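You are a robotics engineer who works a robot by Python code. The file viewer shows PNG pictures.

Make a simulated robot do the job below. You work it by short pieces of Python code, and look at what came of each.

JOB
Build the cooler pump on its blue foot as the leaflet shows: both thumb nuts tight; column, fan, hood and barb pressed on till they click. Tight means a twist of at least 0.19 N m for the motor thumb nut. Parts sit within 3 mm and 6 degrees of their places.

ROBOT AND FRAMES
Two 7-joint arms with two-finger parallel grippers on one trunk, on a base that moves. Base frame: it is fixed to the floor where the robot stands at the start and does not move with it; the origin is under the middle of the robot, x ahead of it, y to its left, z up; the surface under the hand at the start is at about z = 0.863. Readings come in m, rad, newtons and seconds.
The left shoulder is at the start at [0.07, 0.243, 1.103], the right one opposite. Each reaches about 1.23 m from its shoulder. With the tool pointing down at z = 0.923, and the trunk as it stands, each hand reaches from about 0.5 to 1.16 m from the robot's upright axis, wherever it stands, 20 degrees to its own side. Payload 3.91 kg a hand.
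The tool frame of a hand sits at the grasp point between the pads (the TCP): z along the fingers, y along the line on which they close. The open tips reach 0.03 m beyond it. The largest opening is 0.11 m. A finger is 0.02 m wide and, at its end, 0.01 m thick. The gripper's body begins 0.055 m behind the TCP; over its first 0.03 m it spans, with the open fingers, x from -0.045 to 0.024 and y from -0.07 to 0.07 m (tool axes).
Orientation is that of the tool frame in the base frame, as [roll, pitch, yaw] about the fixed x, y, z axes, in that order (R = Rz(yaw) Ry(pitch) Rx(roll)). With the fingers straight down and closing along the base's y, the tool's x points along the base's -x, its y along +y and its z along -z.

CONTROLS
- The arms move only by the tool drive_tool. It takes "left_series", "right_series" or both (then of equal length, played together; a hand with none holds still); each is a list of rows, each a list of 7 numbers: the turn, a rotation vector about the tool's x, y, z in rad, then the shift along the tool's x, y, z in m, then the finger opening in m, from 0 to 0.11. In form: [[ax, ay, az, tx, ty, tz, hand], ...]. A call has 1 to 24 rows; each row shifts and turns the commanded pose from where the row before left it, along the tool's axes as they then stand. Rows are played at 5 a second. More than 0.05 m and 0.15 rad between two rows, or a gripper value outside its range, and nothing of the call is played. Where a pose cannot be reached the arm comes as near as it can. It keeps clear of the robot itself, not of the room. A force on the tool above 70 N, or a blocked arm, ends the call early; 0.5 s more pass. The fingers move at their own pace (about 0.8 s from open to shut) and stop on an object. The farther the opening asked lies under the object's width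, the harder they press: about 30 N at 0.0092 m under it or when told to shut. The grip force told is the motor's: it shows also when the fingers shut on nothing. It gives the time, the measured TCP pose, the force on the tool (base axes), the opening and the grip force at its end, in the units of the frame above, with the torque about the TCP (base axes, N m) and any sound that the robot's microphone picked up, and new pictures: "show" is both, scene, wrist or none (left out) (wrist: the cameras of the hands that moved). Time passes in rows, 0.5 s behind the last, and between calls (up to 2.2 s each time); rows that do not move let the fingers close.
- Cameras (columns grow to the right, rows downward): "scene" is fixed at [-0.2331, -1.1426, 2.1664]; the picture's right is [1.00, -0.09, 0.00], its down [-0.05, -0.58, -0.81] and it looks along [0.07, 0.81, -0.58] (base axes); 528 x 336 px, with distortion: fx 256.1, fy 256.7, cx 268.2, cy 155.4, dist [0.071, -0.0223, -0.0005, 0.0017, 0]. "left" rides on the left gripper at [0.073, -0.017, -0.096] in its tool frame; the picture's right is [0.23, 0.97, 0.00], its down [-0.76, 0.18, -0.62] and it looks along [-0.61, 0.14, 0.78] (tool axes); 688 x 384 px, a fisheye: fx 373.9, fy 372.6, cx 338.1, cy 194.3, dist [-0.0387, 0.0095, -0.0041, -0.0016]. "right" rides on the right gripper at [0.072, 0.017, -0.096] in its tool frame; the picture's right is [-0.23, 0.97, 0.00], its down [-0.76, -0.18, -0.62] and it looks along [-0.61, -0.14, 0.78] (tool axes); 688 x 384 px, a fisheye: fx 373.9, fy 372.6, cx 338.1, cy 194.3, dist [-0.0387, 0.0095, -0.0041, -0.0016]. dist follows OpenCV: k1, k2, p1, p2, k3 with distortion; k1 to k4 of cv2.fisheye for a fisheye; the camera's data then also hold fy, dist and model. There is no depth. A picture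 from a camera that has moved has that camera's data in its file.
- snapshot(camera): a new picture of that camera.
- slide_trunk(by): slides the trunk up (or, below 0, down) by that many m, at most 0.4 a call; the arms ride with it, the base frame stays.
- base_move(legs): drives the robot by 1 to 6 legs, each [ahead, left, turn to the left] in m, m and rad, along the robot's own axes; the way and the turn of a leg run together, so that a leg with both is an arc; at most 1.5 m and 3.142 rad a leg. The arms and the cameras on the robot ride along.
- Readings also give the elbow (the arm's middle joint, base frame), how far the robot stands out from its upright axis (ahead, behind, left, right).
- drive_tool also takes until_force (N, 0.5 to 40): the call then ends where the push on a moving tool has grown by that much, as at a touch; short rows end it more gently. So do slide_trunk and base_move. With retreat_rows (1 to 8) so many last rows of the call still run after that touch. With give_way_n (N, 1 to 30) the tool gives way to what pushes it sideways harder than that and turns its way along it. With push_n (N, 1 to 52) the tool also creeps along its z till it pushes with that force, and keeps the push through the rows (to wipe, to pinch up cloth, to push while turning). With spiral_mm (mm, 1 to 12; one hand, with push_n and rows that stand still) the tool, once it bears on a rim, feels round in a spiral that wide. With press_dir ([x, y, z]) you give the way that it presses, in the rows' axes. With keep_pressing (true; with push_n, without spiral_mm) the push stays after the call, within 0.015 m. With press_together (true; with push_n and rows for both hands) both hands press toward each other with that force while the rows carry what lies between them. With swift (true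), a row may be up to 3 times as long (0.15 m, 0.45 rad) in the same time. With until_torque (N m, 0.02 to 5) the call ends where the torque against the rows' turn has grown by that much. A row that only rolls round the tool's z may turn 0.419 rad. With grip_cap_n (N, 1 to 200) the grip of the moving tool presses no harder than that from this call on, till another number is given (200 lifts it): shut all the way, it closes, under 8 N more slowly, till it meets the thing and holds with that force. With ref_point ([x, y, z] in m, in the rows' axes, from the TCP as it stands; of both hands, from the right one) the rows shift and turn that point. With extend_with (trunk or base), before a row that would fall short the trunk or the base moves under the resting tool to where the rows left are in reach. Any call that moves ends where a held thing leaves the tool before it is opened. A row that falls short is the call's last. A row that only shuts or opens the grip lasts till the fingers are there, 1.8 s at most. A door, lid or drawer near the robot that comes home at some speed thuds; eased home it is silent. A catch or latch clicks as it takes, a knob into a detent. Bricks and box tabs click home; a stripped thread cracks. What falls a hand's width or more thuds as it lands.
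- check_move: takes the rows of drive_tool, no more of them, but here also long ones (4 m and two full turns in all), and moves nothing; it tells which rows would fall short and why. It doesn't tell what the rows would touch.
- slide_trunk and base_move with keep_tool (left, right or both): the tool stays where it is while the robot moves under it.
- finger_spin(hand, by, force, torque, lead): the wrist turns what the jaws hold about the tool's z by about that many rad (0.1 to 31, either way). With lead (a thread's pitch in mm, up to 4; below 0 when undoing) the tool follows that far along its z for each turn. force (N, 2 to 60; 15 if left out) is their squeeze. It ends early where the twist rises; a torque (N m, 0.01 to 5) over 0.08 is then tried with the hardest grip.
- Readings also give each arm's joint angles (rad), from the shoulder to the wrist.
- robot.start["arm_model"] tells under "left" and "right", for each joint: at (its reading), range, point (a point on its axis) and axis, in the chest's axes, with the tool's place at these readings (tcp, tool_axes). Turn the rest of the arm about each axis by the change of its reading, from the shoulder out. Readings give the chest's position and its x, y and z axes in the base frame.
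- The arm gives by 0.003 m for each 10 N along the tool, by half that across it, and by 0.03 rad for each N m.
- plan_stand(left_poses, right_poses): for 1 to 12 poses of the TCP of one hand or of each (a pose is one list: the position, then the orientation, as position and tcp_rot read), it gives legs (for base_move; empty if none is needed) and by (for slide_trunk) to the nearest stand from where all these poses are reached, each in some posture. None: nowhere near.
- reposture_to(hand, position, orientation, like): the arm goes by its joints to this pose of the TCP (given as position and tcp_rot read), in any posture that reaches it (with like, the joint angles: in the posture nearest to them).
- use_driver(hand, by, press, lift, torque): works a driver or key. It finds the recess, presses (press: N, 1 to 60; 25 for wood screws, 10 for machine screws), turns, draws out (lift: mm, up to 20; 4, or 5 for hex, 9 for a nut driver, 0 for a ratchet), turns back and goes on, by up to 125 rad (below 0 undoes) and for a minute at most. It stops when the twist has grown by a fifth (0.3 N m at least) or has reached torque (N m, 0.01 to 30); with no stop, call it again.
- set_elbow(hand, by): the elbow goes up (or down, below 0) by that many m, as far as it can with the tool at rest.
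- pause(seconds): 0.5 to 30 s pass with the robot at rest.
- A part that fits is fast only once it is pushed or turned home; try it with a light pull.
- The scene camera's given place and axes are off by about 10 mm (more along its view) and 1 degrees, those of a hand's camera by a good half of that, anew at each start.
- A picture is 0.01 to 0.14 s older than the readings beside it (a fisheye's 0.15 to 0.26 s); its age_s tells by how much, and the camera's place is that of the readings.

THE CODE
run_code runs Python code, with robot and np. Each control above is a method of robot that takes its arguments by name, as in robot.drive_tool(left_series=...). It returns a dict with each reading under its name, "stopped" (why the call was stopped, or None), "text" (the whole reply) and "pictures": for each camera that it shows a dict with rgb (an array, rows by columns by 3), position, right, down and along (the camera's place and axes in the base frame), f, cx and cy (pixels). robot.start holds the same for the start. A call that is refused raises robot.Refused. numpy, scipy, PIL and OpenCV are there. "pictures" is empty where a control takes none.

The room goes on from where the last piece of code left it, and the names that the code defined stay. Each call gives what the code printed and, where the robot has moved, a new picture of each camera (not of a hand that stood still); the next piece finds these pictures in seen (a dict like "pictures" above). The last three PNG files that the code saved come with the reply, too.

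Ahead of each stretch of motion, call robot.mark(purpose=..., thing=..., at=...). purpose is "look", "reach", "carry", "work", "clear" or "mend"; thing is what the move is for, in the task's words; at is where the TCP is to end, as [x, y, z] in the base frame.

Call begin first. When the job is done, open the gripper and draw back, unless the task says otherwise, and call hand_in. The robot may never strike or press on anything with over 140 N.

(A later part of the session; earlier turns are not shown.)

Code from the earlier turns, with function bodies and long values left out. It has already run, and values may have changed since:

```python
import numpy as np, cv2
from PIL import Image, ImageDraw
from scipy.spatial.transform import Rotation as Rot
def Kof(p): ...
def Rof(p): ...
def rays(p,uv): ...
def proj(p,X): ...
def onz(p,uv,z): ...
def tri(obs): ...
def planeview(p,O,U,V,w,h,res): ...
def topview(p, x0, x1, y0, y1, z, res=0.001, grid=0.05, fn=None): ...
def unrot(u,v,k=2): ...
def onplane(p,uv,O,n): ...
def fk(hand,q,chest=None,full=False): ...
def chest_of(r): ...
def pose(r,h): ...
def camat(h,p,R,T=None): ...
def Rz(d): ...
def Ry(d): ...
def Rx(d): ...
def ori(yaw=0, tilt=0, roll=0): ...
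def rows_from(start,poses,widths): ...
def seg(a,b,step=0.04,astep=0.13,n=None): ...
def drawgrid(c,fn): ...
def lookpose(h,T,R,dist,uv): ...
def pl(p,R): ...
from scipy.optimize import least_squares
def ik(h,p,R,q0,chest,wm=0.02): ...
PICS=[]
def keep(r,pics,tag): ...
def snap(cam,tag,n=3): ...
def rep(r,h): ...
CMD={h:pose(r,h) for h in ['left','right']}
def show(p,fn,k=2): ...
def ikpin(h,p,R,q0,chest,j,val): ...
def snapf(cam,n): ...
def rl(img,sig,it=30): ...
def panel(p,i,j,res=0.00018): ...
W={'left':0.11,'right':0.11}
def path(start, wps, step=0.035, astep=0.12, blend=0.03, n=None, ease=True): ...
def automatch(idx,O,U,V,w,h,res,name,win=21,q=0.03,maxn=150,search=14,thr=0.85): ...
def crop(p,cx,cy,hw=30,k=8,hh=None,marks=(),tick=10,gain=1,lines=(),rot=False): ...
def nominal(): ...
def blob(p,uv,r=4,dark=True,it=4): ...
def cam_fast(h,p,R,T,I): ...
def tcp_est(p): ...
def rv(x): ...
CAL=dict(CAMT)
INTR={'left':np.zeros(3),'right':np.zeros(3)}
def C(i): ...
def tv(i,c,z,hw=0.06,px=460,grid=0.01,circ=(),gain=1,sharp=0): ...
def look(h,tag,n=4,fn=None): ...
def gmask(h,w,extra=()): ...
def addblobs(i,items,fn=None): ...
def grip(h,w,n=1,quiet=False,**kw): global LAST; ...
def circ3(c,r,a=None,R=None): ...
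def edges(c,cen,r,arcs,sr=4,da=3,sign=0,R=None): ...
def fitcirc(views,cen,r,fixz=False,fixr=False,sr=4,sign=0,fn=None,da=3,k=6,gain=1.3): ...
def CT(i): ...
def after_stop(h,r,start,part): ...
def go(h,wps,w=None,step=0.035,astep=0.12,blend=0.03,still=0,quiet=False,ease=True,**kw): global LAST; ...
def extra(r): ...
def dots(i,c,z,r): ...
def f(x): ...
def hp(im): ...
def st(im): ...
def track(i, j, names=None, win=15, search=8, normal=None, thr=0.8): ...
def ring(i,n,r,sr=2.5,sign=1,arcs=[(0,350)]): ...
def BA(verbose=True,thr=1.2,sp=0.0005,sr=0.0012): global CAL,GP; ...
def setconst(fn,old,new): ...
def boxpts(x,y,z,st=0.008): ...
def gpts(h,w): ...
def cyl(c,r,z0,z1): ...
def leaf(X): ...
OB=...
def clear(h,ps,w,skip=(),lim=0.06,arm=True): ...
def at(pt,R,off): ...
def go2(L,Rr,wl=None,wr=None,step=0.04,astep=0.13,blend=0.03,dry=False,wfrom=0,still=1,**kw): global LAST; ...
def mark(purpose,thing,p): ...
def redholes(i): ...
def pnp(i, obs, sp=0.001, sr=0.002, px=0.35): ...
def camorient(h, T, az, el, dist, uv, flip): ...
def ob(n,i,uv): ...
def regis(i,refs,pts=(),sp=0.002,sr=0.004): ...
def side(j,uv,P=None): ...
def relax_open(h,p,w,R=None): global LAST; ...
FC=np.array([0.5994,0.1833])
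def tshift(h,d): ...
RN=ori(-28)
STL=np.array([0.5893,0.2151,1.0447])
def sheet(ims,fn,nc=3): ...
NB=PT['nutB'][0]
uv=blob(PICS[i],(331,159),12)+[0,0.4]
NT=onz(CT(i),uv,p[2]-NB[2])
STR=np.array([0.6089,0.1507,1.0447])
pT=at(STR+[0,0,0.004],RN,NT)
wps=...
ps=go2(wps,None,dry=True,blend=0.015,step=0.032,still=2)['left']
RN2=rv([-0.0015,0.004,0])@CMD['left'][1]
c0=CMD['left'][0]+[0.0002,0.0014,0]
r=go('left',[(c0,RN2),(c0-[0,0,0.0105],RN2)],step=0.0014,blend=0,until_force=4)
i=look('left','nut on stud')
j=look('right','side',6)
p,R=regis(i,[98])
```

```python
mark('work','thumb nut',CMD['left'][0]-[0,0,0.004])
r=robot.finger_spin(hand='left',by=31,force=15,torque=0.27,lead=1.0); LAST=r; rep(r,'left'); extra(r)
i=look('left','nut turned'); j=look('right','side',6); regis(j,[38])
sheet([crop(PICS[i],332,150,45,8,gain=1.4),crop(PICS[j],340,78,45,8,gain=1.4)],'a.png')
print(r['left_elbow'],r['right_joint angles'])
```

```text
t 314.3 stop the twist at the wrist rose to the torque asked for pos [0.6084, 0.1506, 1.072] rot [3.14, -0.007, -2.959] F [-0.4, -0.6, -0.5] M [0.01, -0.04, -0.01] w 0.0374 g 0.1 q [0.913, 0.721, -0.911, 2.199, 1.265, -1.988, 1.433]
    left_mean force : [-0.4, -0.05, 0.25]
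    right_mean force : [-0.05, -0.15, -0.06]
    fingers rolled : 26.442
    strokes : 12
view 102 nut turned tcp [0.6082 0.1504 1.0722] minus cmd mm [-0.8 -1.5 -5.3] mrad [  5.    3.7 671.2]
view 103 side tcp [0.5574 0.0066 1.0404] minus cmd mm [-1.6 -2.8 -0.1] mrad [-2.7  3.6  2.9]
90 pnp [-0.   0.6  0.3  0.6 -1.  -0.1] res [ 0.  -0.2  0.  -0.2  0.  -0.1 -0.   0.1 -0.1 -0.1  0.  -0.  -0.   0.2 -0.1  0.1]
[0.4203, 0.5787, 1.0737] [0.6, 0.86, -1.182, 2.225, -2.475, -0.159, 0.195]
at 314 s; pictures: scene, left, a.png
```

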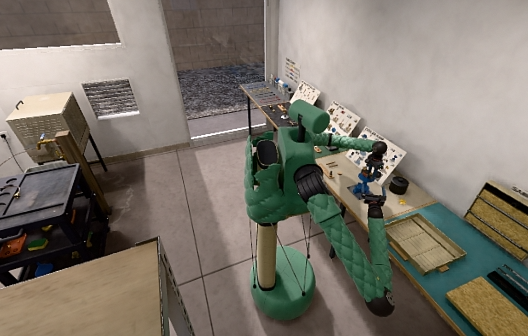

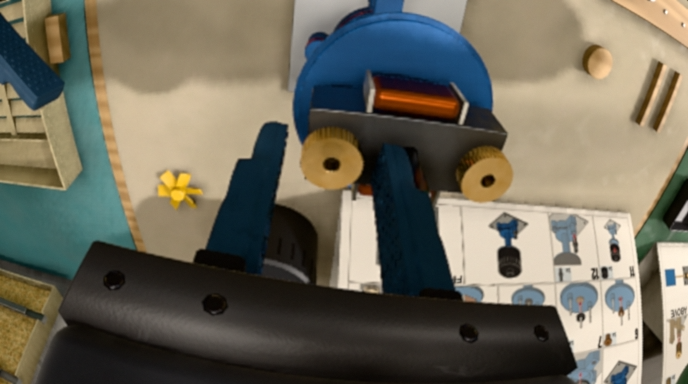

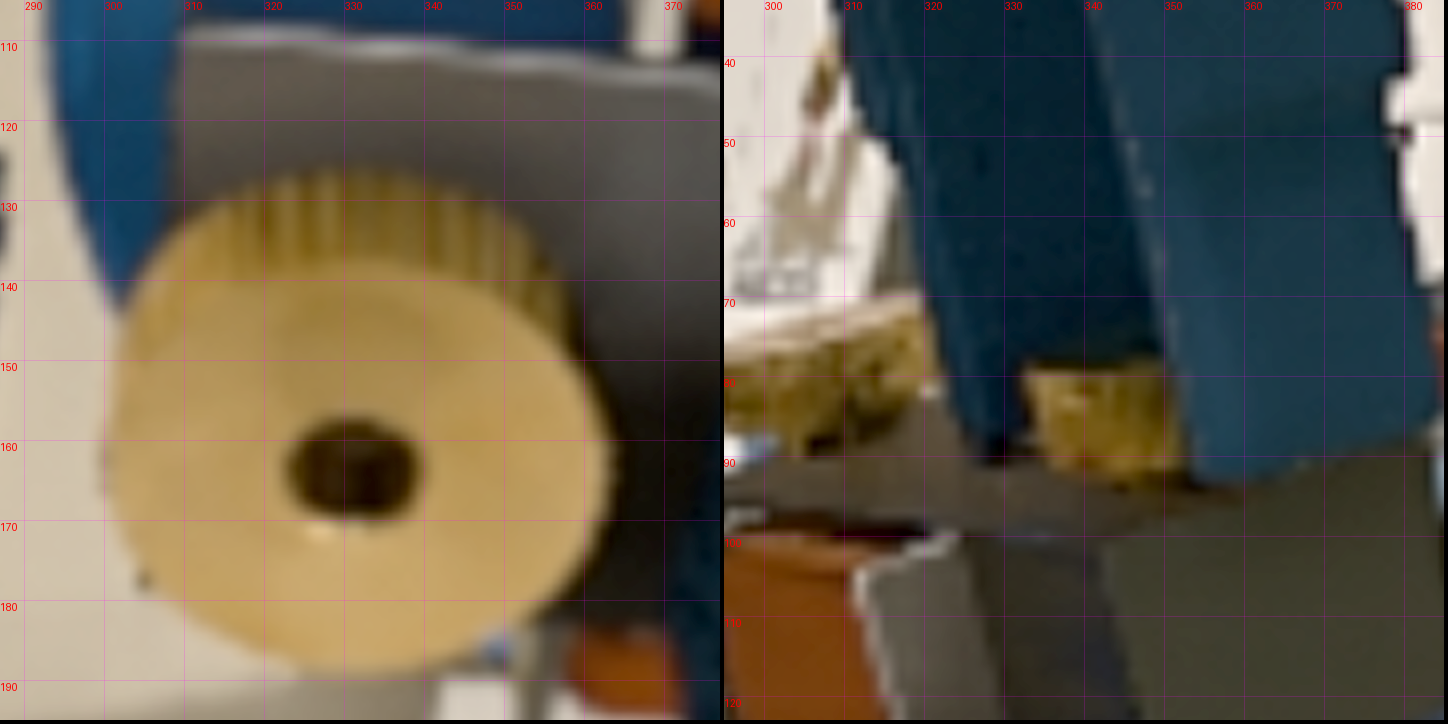

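```python
FAN=np.array([0.8164,0.0534,0.8804])
ims=[]
for k,hw in ((1,28),(23,28),(19,28),(43,25),(57,28),(100,25)):
    uv=proj(C(k),FAN); ims.append(crop(PICS[k],*uv[0],hw,int(250/hw),marks=uv))
sheet(ims,'a.png')
sheet([crop(PICS[38],565,140,55,6,gain=2),crop(PICS[57],552,215,75,4,gain=2,rot=True),crop(PICS[73],665,165,25,10)],'b.png')
```

```text
at 314 s; pictures: a.png, b.png
```

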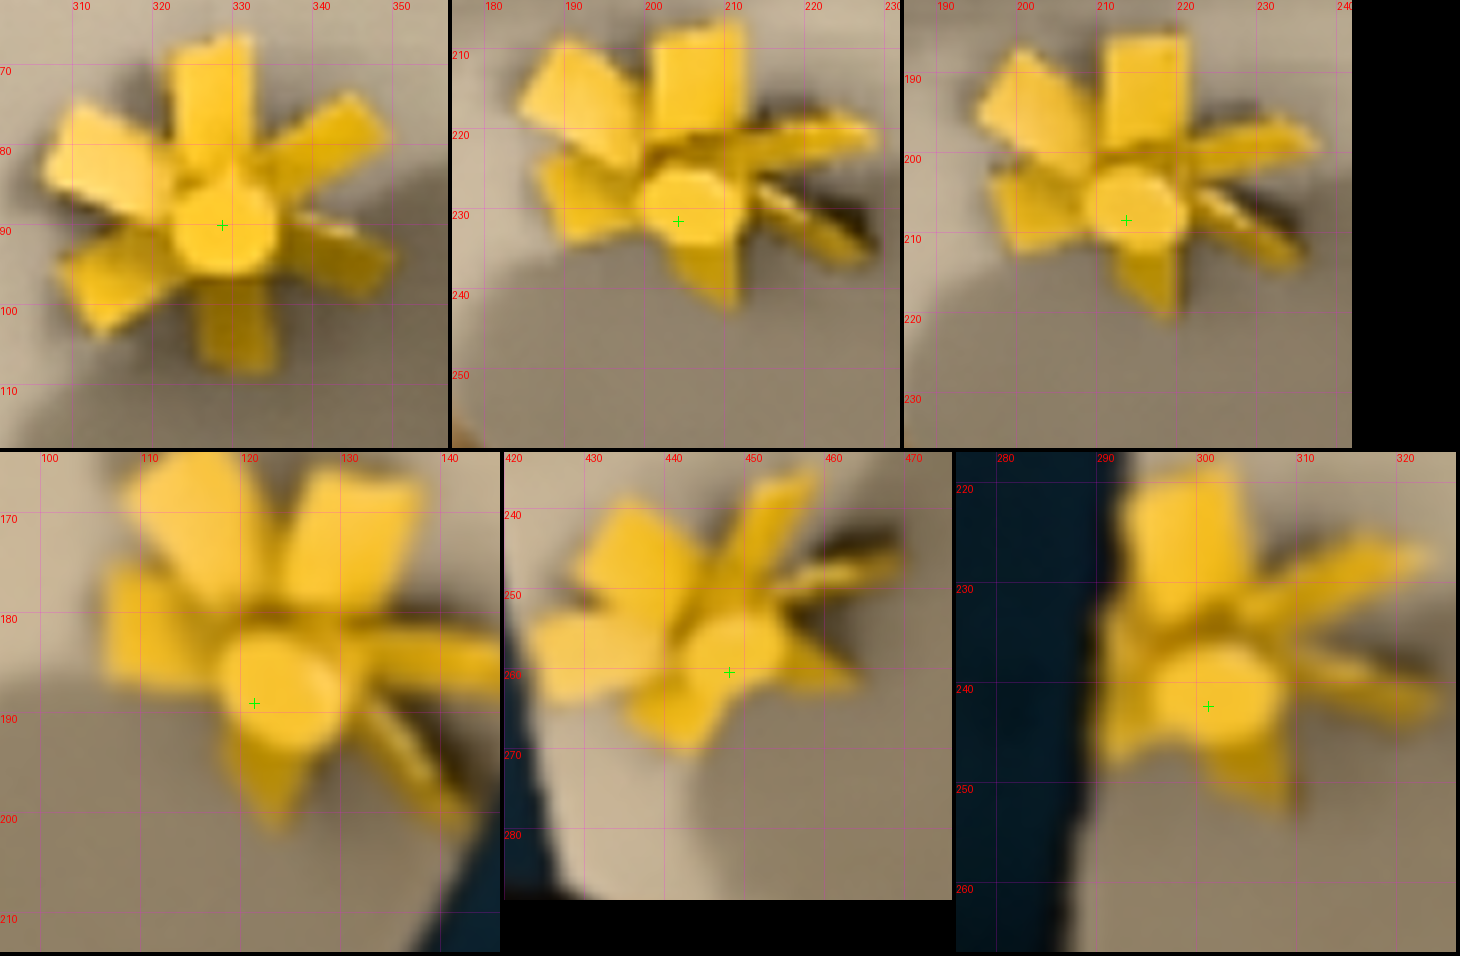

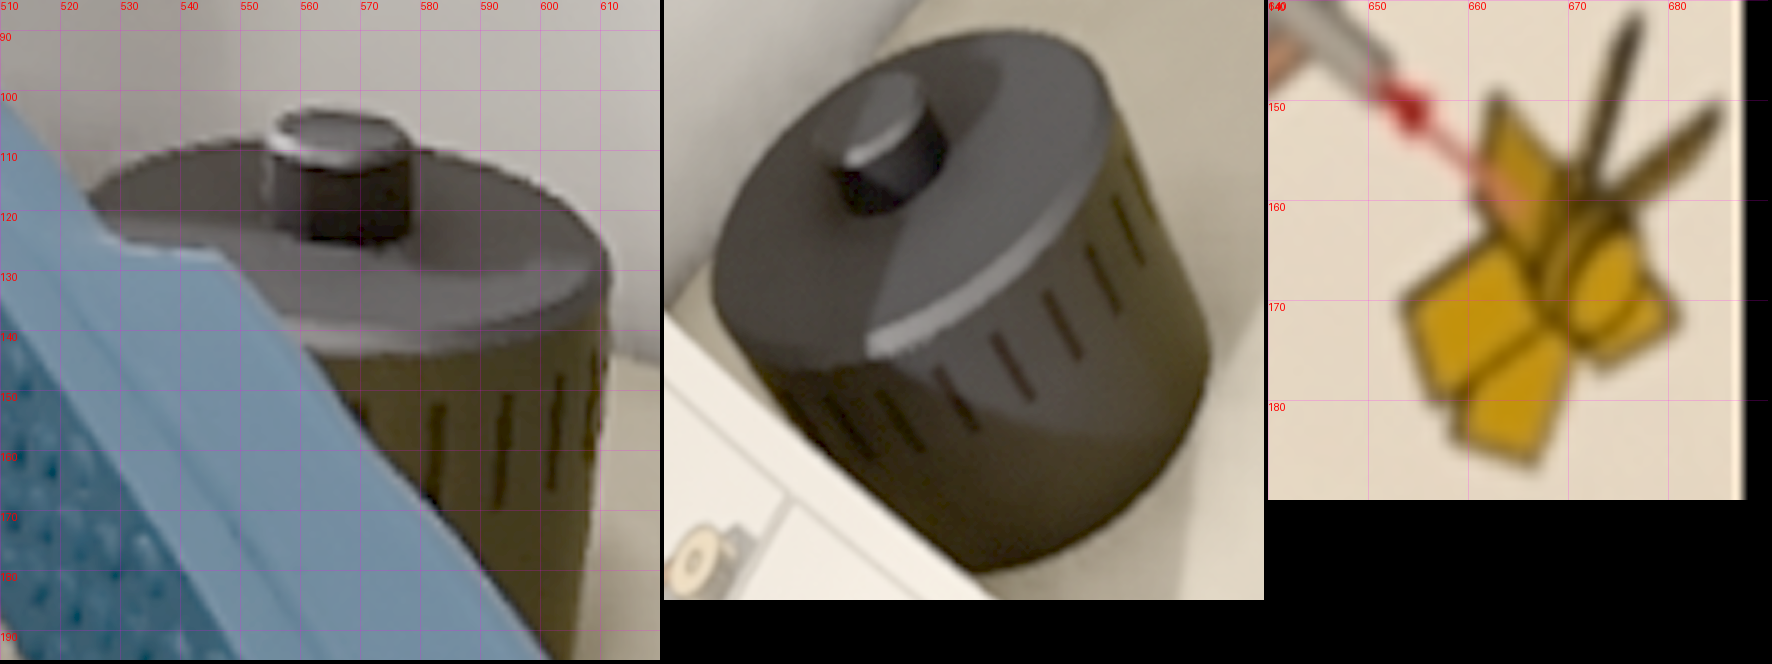

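```python
FAN,e=tri([(C(1),(329,90)),(C(23),(205.7,229.8)),(C(19),(214.7,207)),(C(43),(124,188)),(C(57),(448.8,257.8)),(C(100),(302.3,241))]); print(FAN,e)
KN,e=tri([(C(1),unrot(474,506)),(C(3),unrot(549,642)),(C(38),(566.5,106.5)),(C(57),(627-(873-664)/4,290-117/4))]); print(KN,e)
HD=fitcirc([(1,[(-130,40)]),(3,[(-140,60)]),(57,[(-80,40)]),(38,[(-20,60)])],[*KN[:2],0.94],0.058,sr=4,fn='b.png')
HB=fitcirc([(1,[(170,240)]),(57,[(110,210)]),(53,[(130,210)])],[*KN[:2],0.863],0.058,sr=4,fixz=True)
im=tv(1,FAN[:2],0.869,0.04,600); sheet([im,tv(3,FAN[:2],0.869,0.04,600)],'a.png')
g=planeview(C(1),[FAN[0]+0.04,FAN[1]+0.04,0.869],[0,-1,0],[-1,0,0],0.08,0.08,0.0002).astype(float); m=((g[...,0]-g[...,2])/(g[...,0]+g[...,2]+5))>0.45
yy,xx=np.nonzero(m); X=0.04-yy*0.0002; Y=0.04-xx*0.0002; rr=np.hypot(X,Y); a=np.arctan2(Y,X); k=rr>0.017
print('blade dir',np.degrees(np.angle(np.exp(6j*a[k]).sum())/6),np.percentile(rr,99),X.mean(),Y.mean())
```

```text
[0.8182 0.0537 0.8759] [[0.4, 0.1], [0.0, 0.0], [0.4, 0.1], [-0.8, -0.3], [-0.1, 0.1], [-0.1, -0.3]]
[0.8503 0.1723 0.9645] [[-0.3, 0.9], [-0.5, -0.9], [0.1, 0.5], [1.6, 0.1]]
circle [0.849  0.172  0.9453 0.0556] n [56, 62, 41, 24] rms px 0.59
circle [0.8505 0.1717 0.863  0.0552] n [24, 31, 27] rms px 0.28
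blade dir -8.981495675584707 0.02754664394546707 0.0018786285589495798 -0.0010128954767559314
at 314 s; pictures: b.png, a.png
```

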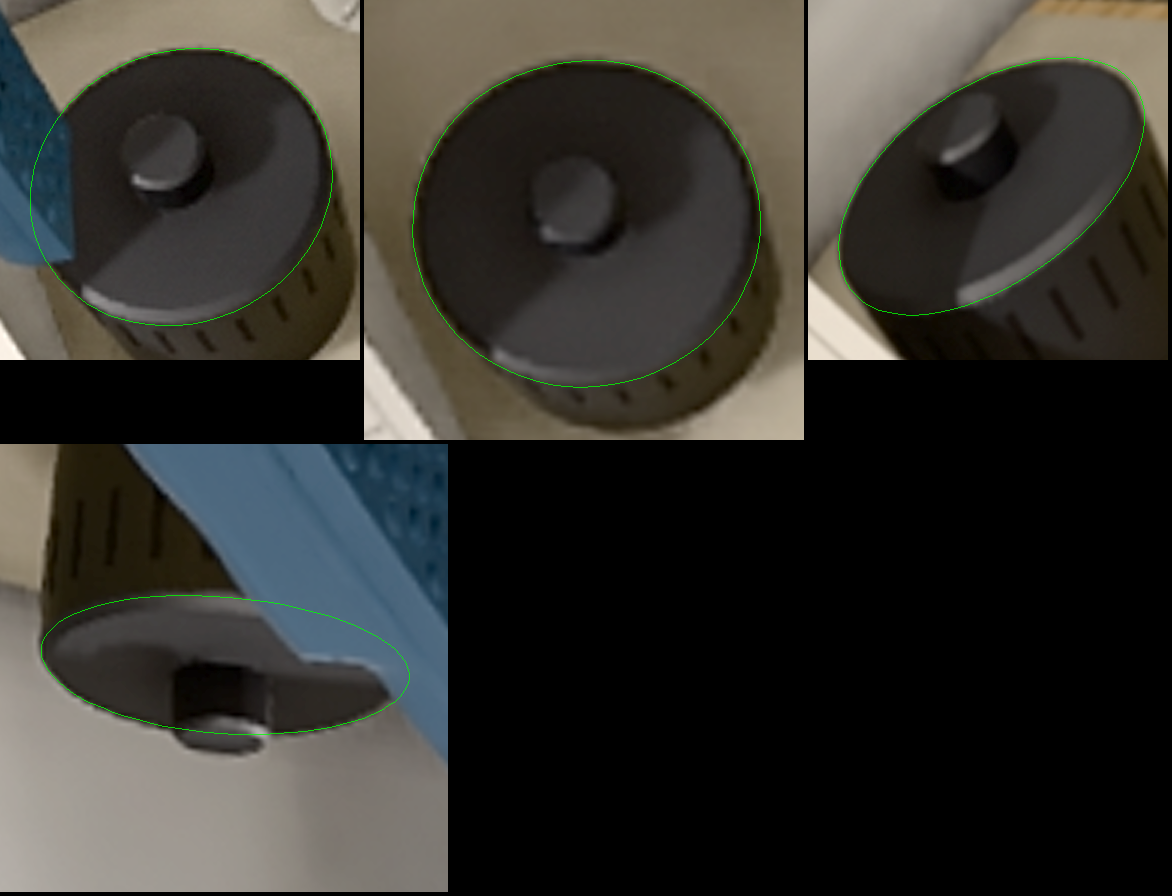

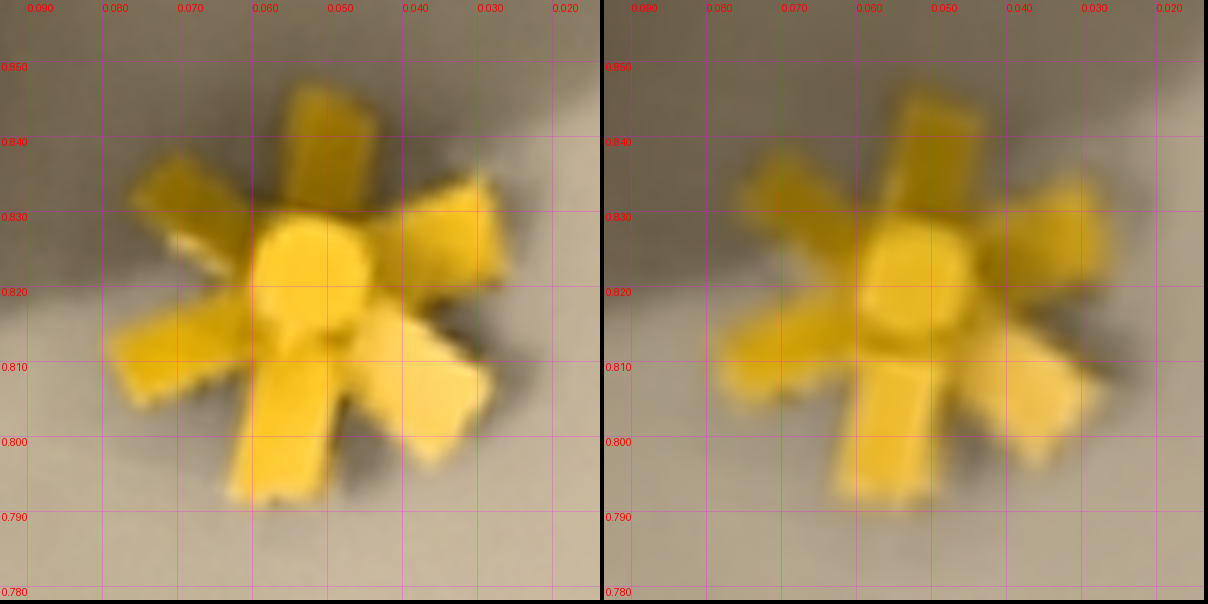

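```python
CMD['left']=tcp_est(PICS[102]); W['left']=0.0375
CMD['right']=(CMD['right'][0]+[-0.0013,-0.0018,0],CMD['right'][1])
OB.pop('motor'); OB['pumpmotor']=cyl(FC,0.048,1.0,1.051); OB['hood']=cyl((0.85,0.172),0.056,0.86,0.948); OB['knob']=cyl((0.85,0.172),0.014,0.94,0.965)
pV,RV,x=camorient('left',[*FC,1.045],-62,-16,0.30,[335,175],False); print(pV,x)
c=cam_fast('left',pV,RV,CAL,INTR['left']); print(c['position'],proj(c,[[*FC,0.92],[*FC,0.995],[*FC,1.067],[*FC,1.10]]))
RF=ori(-39); pF=np.array([FAN[0],FAN[1],0.925])
wl=[(CMD['left'][0]+[0.0005,-0.002,0.05],None),([0.57,0.25,1.125],ori(-25,15)),(pV,RV)]
wr=[([0.66,-0.005,1.04],ori(-75,-60)),(pF+[-0.012,-0.012,0.06],ori(-40,-5)),(pF,RF)]
ps=go2(wl,wr,dry=True,blend=0.015,still=2); clear('left',ps['left'][3:],0.11,arm=False); clear('right',ps['right'],0.11,arm=False)
print(ik('right',pF,RF,[1.3,0.3,-1.7,1.4,-1.7,1.3,-1.3],chest_of(LAST)))
```

```text
[0.5232 0.3252 1.0992] [-69.2595  38.6473]
[0.464  0.4379 1.1277] [[354.1782  48.7712]
 [343.422  119.1042]
 [331.0499 201.4719]
 [324.9584 242.6183]]
rows 21 min TCP gap 0.15651460506148207
right hand would fall short: row 10, 11, 12, 13, 14, 15, 16, 17 (row 10: joint 3, 5 at its end (1 is at the shoulder); short by 0.008 m and 0.052 rad; another posture of the arm reaches the last pose; with extend_with the robot looks for a place from which the rows are in reach)
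left clearances {('fingers', 'shaft'): (0.0391, 0.22), ('fingers', 'nut1'): (0.0406, 0.0), ('fingers', 'pumpmotor'): (0.0395, 0.0)} q end [ 0.91  0.72 -0.91  2.2   1.26 -1.99  1.43]
right clearances {('fingers', 'hood'): (-0.0017, 0.98), ('fingers', 'knob'): (0.0403, 0.98), ('fingers', 'table'): (0.031, 0.95), ('body', 'hood'): (0.032, 0.95), ('body', 'knob'): (0.0383, 0.95)} q end [ 0.6   0.86 -1.18  2.22 -2.48 -0.16  0.2 ]
(array([ 1.4235,  0.3085, -1.746 ,  1.4454, -1.6878,  1.341 , -1.2975]), np.float64(1.782268242561452e-05), np.float64(0.666167701631944))
at 314 s; pictures: scene
```

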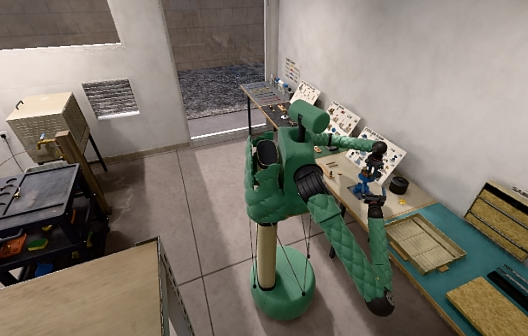

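```python
ch=chest_of(LAST); q0=np.array(LAST['right_joint angles']); pF1=pF+[-0.008,-0.010,0.065]
q1=ik('right',pF1,RF,[1.3,0.3,-1.7,1.4,-1.7,1.3,-1.3],ch)[0]
a0=fk('right',q0,ch); off=CMD['right'][0]-a0[0]
wr=[]
for t in (0.15,0.3,0.5,0.75):
    p,R=fk('right',q0+(q1-q0)*t,ch); wr.append((p+off*(1-t),Rot.from_matrix(R).as_matrix())); print(wr[-1][0])
wr+=[(pF1,RF),(pF,RF)]
ps=go2(wl,wr,dry=True,blend=0.015,still=2); clear('right',ps['right'],0.068,arm=False)
```

```text
[0.6147 0.0422 0.9976]
[0.6618 0.0688 0.9607]
[0.7129 0.0866 0.9279]
[0.7657 0.0774 0.9282]
rows 22 min TCP gap 0.15035065571403458
every row is in reach
right clearances {('fingers', 'column'): (0.0324, 0.18), ('fingers', 'pumpmotor'): (0.044, 0.16), ('fingers', 'pinR'): (0.0443, 0.27), ('body', 'table'): (0.0408, 0.42), ('fingers', 'foot'): (0.057, 0.34), ('fingers', 'table'): (0.018, 0.53), ('fingers', 'hood'): (0.0143, 0.95), ('fingers', 'knob'): (0.0563, 0.95), ('body', 'hood'): (0.032, 0.95), ('body', 'knob'): (0.0383, 0.95)} q end [ 0.6   0.86 -1.18  2.22 -2.48 -0.16  0.2 ]
at 314 s; pictures: scene
```

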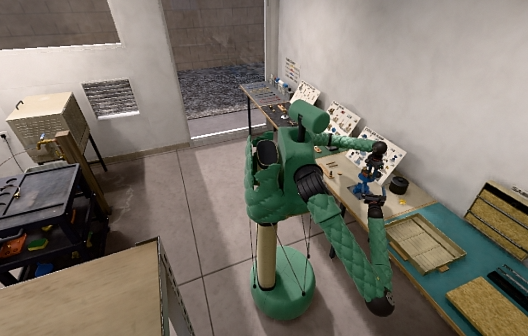

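```python
for p,R in wr:
    print(p.round(3), 'z',R[:,2].round(2),'y',R[:,1].round(2))
print(pF,pF1)
s=robot.snapshot(camera='scene')['pictures']['scene']
Image.fromarray(crop(s,370,110,70,7,hh=55)).save('sc.png')
l=robot.snapshot(camera='left')['pictures']['left']; r_=robot.snapshot(camera='right')['pictures']['right']
Image.fromarray(np.hstack([l['rgb'],r_['rgb']])).save('lr.png')
```

```text
[0.615 0.042 0.998] z [ 0.33  0.94 -0.05] y [ 0.93 -0.32  0.15]
[0.662 0.069 0.961] z [ 0.32  0.9  -0.3 ] y [ 0.93 -0.23  0.3 ]
[0.713 0.087 0.928] z [ 0.25  0.75 -0.61] y [0.91 0.04 0.42]
[0.766 0.077 0.928] z [ 0.12  0.42 -0.9 ] y [0.81 0.47 0.33]
[0.81  0.044 0.99 ] z [ 0.  0. -1.] y [0.63 0.78 0.  ]
[0.818 0.054 0.925] z [ 0.  0. -1.] y [0.63 0.78 0.  ]
[0.8182 0.0537 0.925 ] [0.8102 0.0437 0.99  ]
at 314 s; pictures: sc.png, lr.png
```

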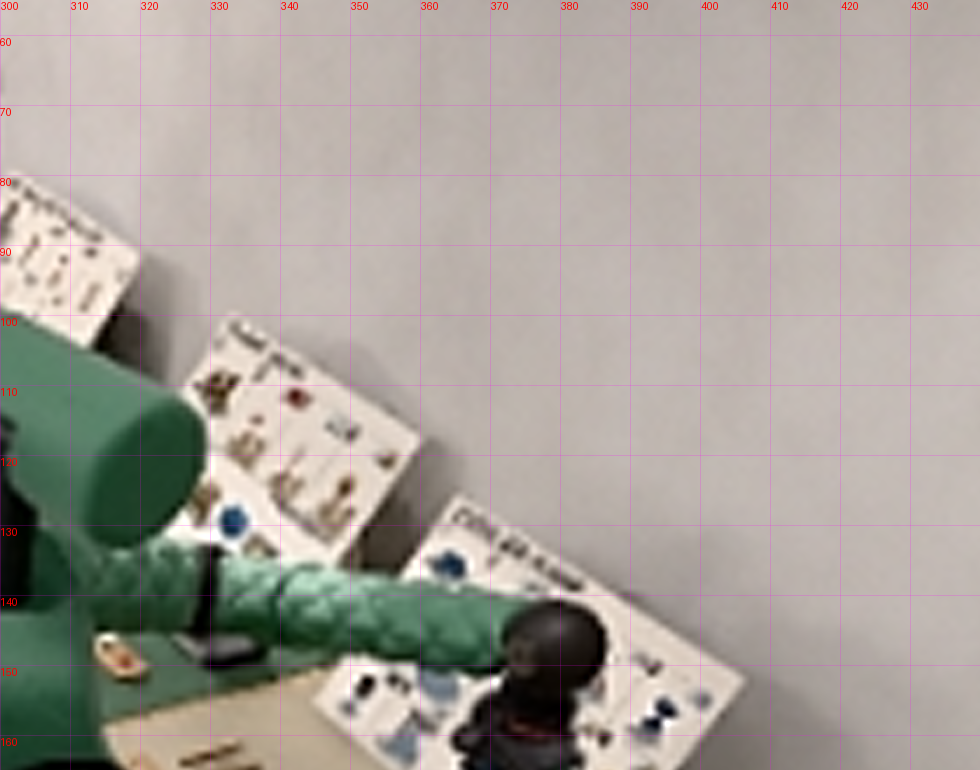

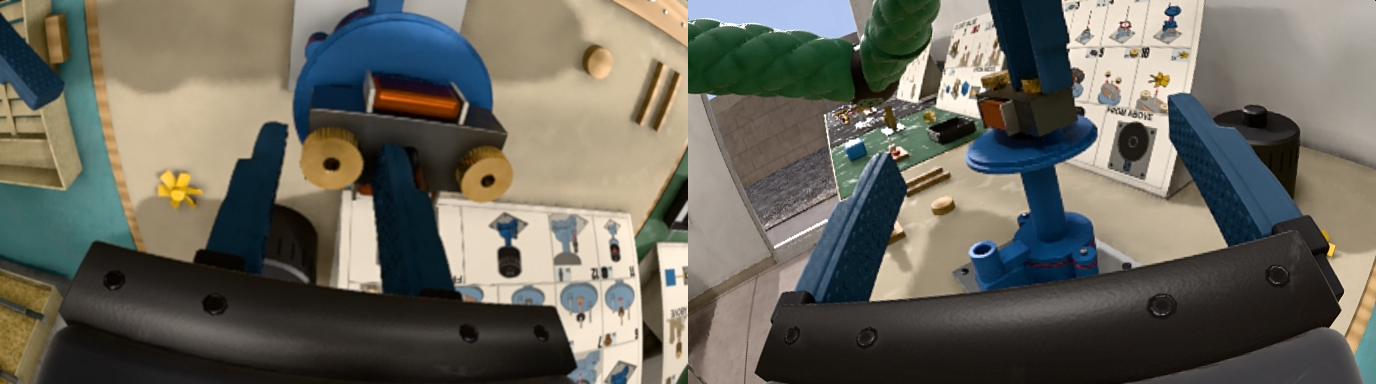

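```python
Rs=[R for p,R in wr]
for name,P in {'a':[[0.610,0.012,1.025],[0.660,0.02,1.01],[0.710,0.03,1.0],[0.762,0.036,0.995],pF1,pF],
               'b':[[0.612,0.022,1.015],[0.660,0.035,0.995],[0.710,0.045,0.98],[0.764,0.045,0.975],pF+[-0.008,-0.008,0.045],pF]}.items():
    w2=[(np.array(p),R) for p,R in zip(P,Rs)]
    try:
        ps=go2(wl,w2,dry=True,wr=0.068)
        clear('right',ps['right'],0.11,arm=False)
        clear('right',ps['right'][4:],0.068,arm=False)
        clear('left',ps['left'],0.0375,arm=False)
    except AssertionError as e: print(name,'rows',e)
    globals()['w_'+name]=w2
```

```text
rows 20 min TCP gap 0.15454535531957153
every row is in reach
right clearances {('fingers', 'hood'): (-0.0017, 0.98), ('fingers', 'knob'): (0.0403, 0.98), ('fingers', 'table'): (0.031, 0.96), ('body', 'hood'): (0.032, 0.96), ('body', 'knob'): (0.0383, 0.96)} q end [ 0.6   0.86 -1.18  2.22 -2.48 -0.16  0.2 ]
right clearances {('fingers', 'hood'): (0.0143, 0.95), ('fingers', 'table'): (0.031, 0.95), ('body', 'hood'): (0.032, 0.95), ('body', 'knob'): (0.0383, 0.95), ('fingers', 'knob'): (0.0563, 0.95)} q end [ 0.6   0.86 -1.18  2.22 -2.48 -0.16  0.2 ]
left clearances {('fingers', 'shaft'): (0.0017, 0.03), ('fingers', 'column'): (0.0568, 0.0), ('fingers', 'nut1'): (0.0255, 0.0), ('fingers', 'pumpmotor'): (0.0044, 0.0)} q end [ 0.91  0.72 -0.91  2.2   1.26 -1.99  1.43]
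rows 20 min TCP gap 0.15322994591226288
every row is in reach
right clearances {('fingers', 'column'): (0.049, 0.21), ('fingers', 'pumpmotor'): (0.0576, 0.2), ('fingers', 'table'): (0.031, 0.96), ('fingers', 'hood'): (-0.0017, 0.98), ('fingers', 'knob'): (0.0403, 0.98), ('body', 'hood'): (0.032, 0.96), ('body', 'knob'): (0.0383, 0.96)} q end [ 0.6   0.86 -1.18  2.22 -2.48 -0.16  0.2 ]
right clearances {('fingers', 'column'): (0.0557, 0.0), ('fingers', 'hood'): (0.0143, 0.95), ('fingers', 'table'): (0.031, 0.95), ('body', 'hood'): (0.032, 0.95), ('body', 'knob'): (0.0383, 0.95), ('fingers', 'knob'): (0.0563, 0.95)} q end [ 0.6   0.86 -1.18  2.22 -2.48 -0.16  0.2 ]
left clearances {('fingers', 'shaft'): (0.0017, 0.03), ('fingers', 'column'): (0.0568, 0.0), ('fingers', 'nut1'): (0.0255, 0.0), ('fingers', 'pumpmotor'): (0.0044, 0.0)} q end [ 0.91  0.72 -0.91  2.2   1.26 -1.99  1.43]
at 314 s; pictures: scene
```

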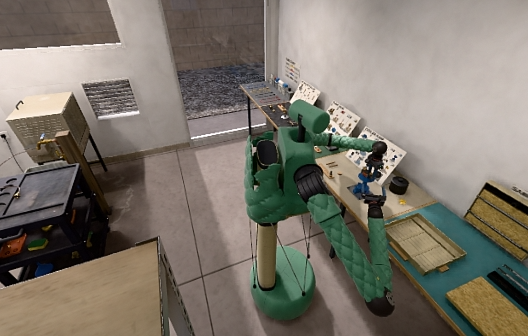

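```python
wp=[(np.array(p,float),CMD['left'][1] if R is None else R) for p,R in wl]
pl_=path(CMD['left'],wp,0.04,0.13,0.03,n=19)
k=[i for i,(p,R) in enumerate(pl_) if p[2]>1.118][0]; print(k,[p.round(3).tolist() for p,R in pl_[:k+2]])
clear('left',pl_[k:],0.11,arm=False)
mark('reach','fan',pF)
r=go2(wl,w_a,wl=0.11,wr=0.068,wfrom=k+2,still=2)
print(r['stopped'], r['right_joint angles'], r['left_joint angles'])
iF=look('right','above fan',fn='a.png'); iL=look('left','observer',fn='b.png')
```

```text
2 [[0.608, 0.15, 1.086], [0.607, 0.152, 1.115], [0.602, 0.166, 1.123], [0.597, 0.18, 1.123]]
left clearances {('fingers', 'shaft'): (0.0392, 0.28), ('fingers', 'nut1'): (0.0406, 0.03), ('fingers', 'pumpmotor'): (0.0396, 0.03)} q end [ 0.91  0.72 -0.91  2.2   1.26 -1.99  1.43]
rows 21 min TCP gap 0.15454535531957153
t 319.6 stop None pos [0.5218, 0.3262, 1.0991] rot [3.142, 0.674, 1.943] F [0.4, 0.3, -1.4] M [0.02, -0.01, 0.02] w 0.1102 g 0.0 q [0.888, 1.55, -1.042, 2.403, 1.724, -0.85, -0.464]
t 319.6 stop None pos [0.8169, 0.0568, 0.9235] rot [3.141, -0.003, 2.464] F [0.1, 0.1, 0.0] M [0.01, 0.01, 0.01] w 0.0677 g 0.0 q [1.735, 0.201, -2.204, 1.48, -1.321, 0.991, -1.311]
    left_mean force : [-0.13, 0.19, 0.04]
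    right_mean force : [0.37, -0.15, -0.02]
None [1.735, 0.201, -2.204, 1.48, -1.321, 0.991, -1.311] [0.888, 1.55, -1.042, 2.403, 1.724, -0.85, -0.464]
view 104 above fan tcp [0.8172 0.057  0.9239] minus cmd mm [-1.   3.4 -1.1] mrad [1.8 2.4 4.1]
view 105 observer tcp [0.5223 0.3261 1.0994] minus cmd mm [-0.9  1.   0.3] mrad [-1.4  0.3  8.6]
at 320 s; pictures: scene, right, left, a.png, b.png
```

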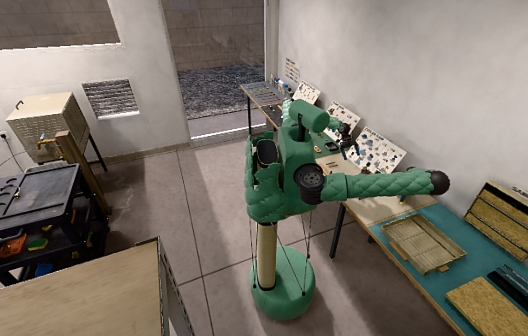

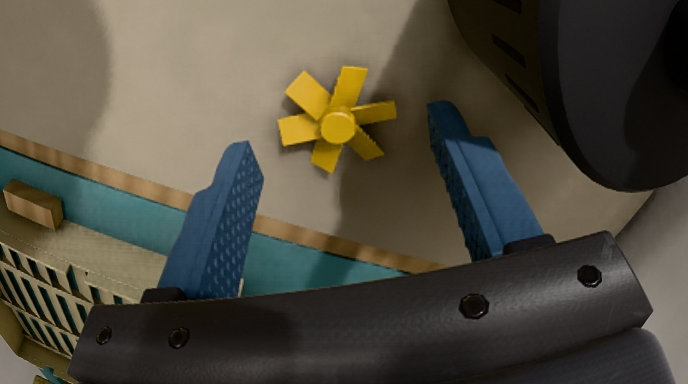

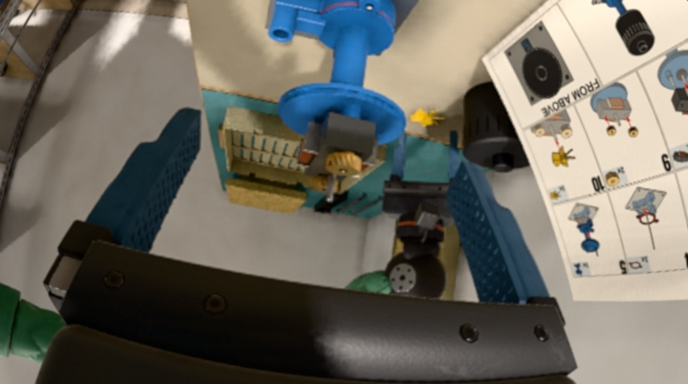

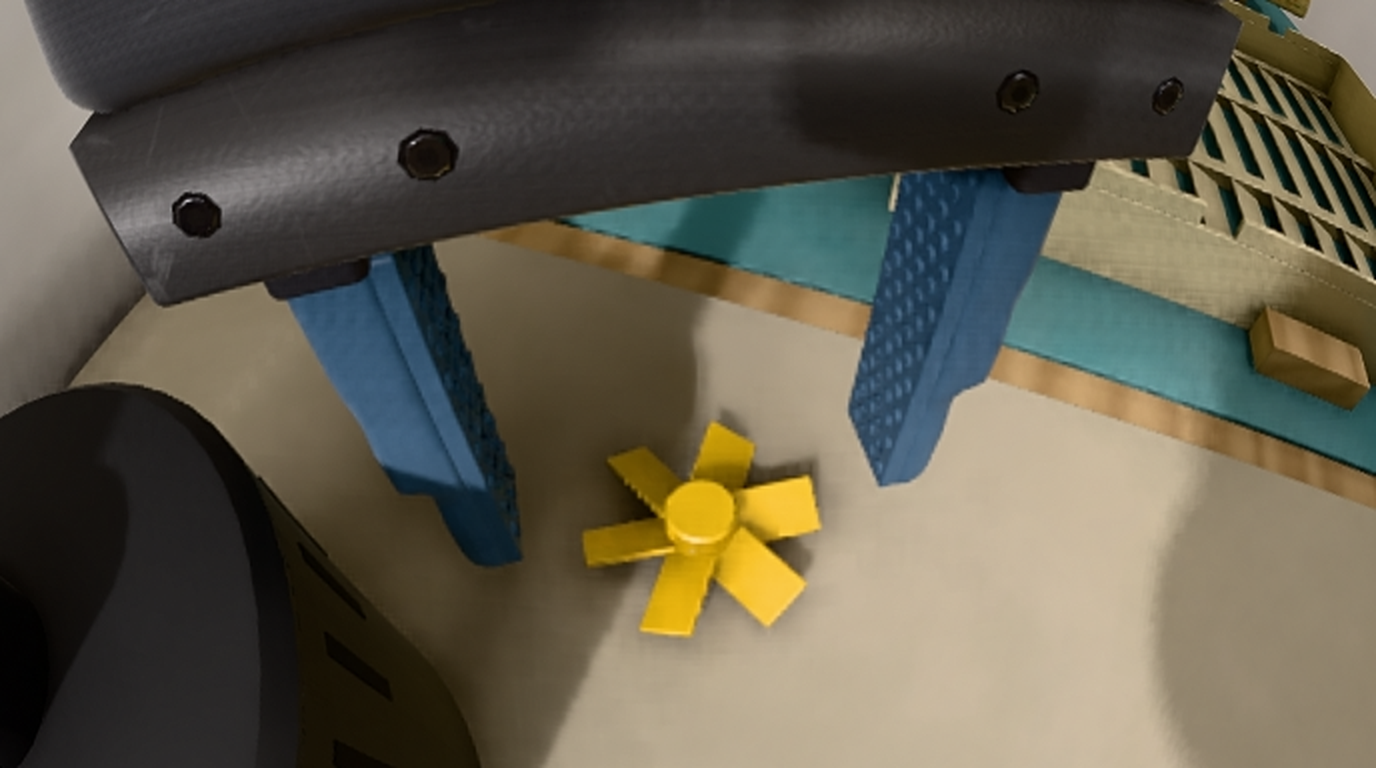

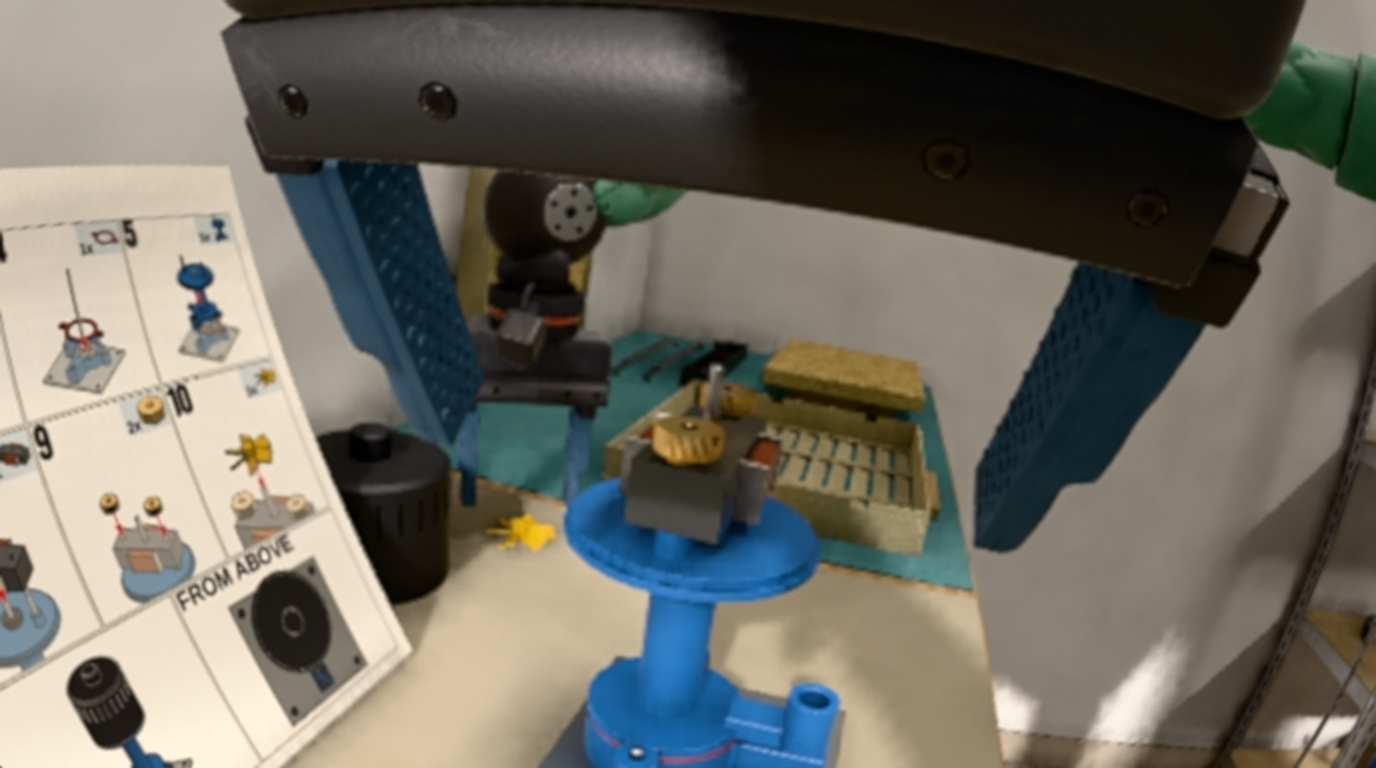

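```python
PICS[iL]['mask']=gmask('left',0.11)
regis(iL,[5,10,17,53,57,87,98])
sheet([crop(C(iF),338,120,64,7,hh=60,marks=proj(C(iF),FAN)),crop(C(iL),427,117,24,17,marks=proj(C(iL),FAN))],'a.png')
sheet([crop(C(iL),562,155,30,12,rot=True),crop(C(iL),333,180,36,10,marks=proj(C(iL),np.array([0.598,0.1835,1.067])))],'b.png')
```

```text
83 pnp [ 0.1  0.1  0.1  1.4 -2.1  2.2] res [ 0.  -0.   0.  -0.3  0.1 -0.  -0.1 -0.1  0.1 -0.1  0.1  0.2 -0.2 -0.3 -0.   0.1]
at 320 s; pictures: a.png, b.png
```

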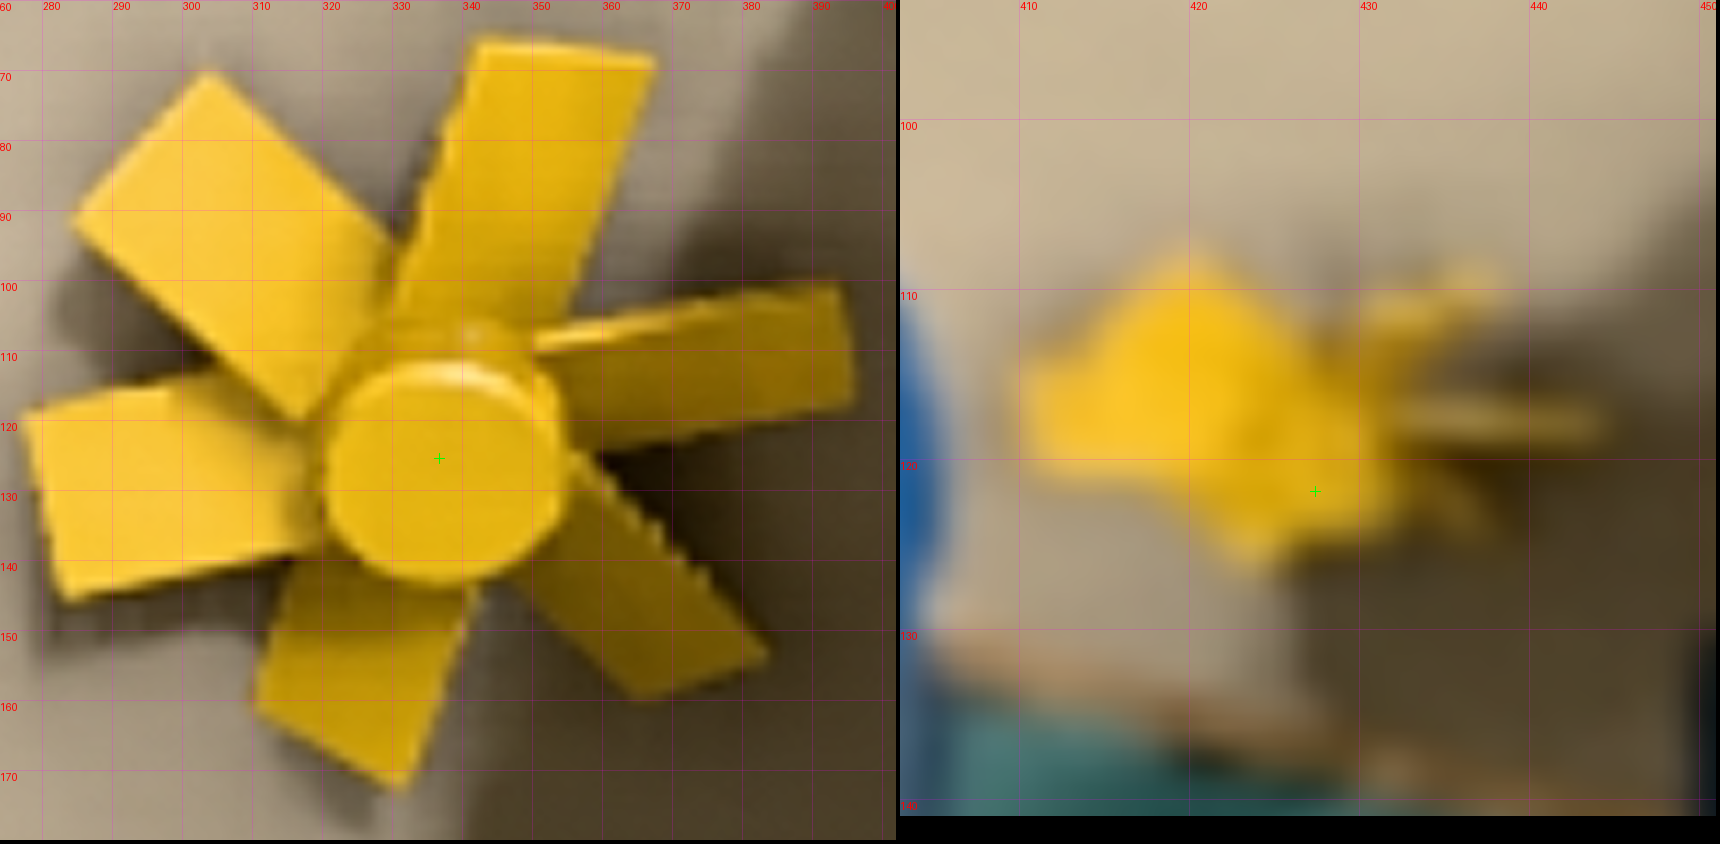

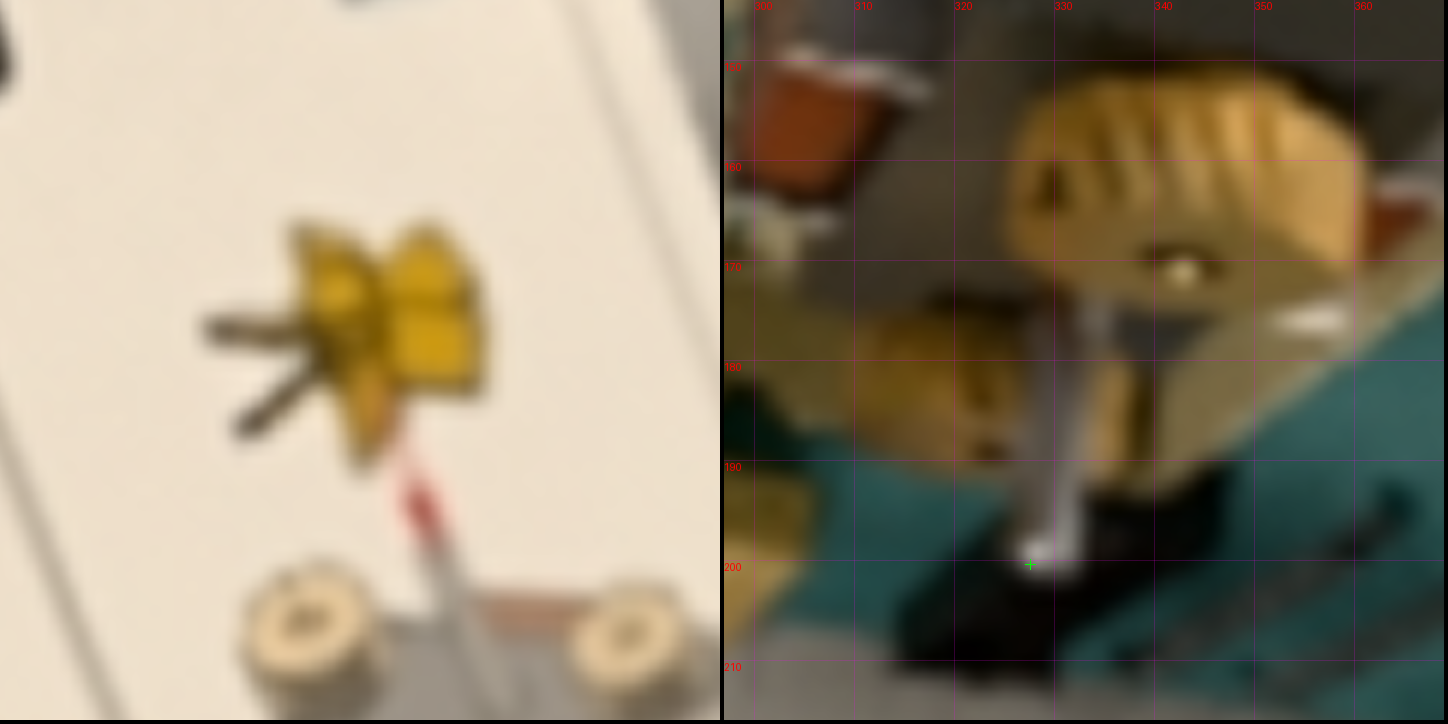

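```python
U=np.array([(341.8,65.8),(367.6,68.6),(393.5,100.6),(396,117.2),(383.7,153.5),(365.5,160.2),(331.5,172.6),(310.3,161.3),(283.2,145.6),(277.3,119.3),(284.3,91.5),(303.8,70.1)])
c=C(iF); Xp=onz(c,U,0.869).reshape(-1,3); cen=Xp.mean(0); an=np.degrees(np.arctan2(*(Xp-cen)[:,1::-1].T)); print(cen,an.round(0))
def fanpts(x,zm):
    cx,cy,a0,R,hw,hh=x; o=[]
    for k in range(6):
        a=a0-k*np.pi/3; e=np.array([np.cos(a),np.sin(a),0]); t=np.array([-e[1],e[0],0])
        for s in (1,-1): o.append(np.array([cx,cy,zm])+R*e+s*(hw*t+[0,0,hh]))
    return np.array(o)
for zm in (0.867,0.869,0.871):
    so=least_squares(lambda x:(proj(c,fanpts(x,zm))-U).ravel(),[cen[0],cen[1],np.radians(171),0.027,0.005,0.003],x_scale=[1e-3,1e-3,.03,1e-3,1e-3,1e-3])
    x=so.x; print(zm,x[:2].round(4),np.degrees(x[2]).round(1),x[3:].round(4),np.abs(so.fun).max().round(1))
    s2=least_squares(lambda z:(proj(c,np.array([x[0],x[1],z[0]]))[0]-[337.6,127.8]),[0.876]); print('  hub top z',s2.x,s2.fun.round(1), proj(C(iL),np.array([x[0],x[1],s2.x[0]])))
    if zm==0.869: xf=x; ztop=s2.x[0]
Pf=fanpts(xf,0.869)
sheet([crop(C(iF),338,120,64,6,hh=60,marks=proj(C(iF),Pf),lines=[proj(C(iF),circ3([xf[0],xf[1],ztop],0.0075))]),crop(C(iL),427,117,24,15,marks=proj(C(iL),Pf),lines=[proj(C(iL),circ3([xf[0],xf[1],ztop],0.0075))],gain=0.6)],'a.png')
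```

```text
[0.8187 0.0527 0.869 ] [ 123.  101.   60.   42.   -0.  -19.  -57.  -82. -114. -144. -175.  157.]
0.867 [0.8193 0.0519] 111.2 [0.027  0.0057 0.0028] 0.6
  hub top z [0.8742] [-1.1 -0. ] [[427.2369 121.4611]]
0.869 [0.8187 0.0528] 111.2 [0.0267 0.0056 0.0028] 0.6
  hub top z [0.8761] [-1.1 -0. ] [[427.2481 122.2767]]
0.871 [0.8181 0.0536] 111.2 [0.0263 0.0055 0.0027] 0.6
  hub top z [0.878] [-1.1 -0. ] [[427.2591 123.0974]]
at 320 s; pictures: a.png
```

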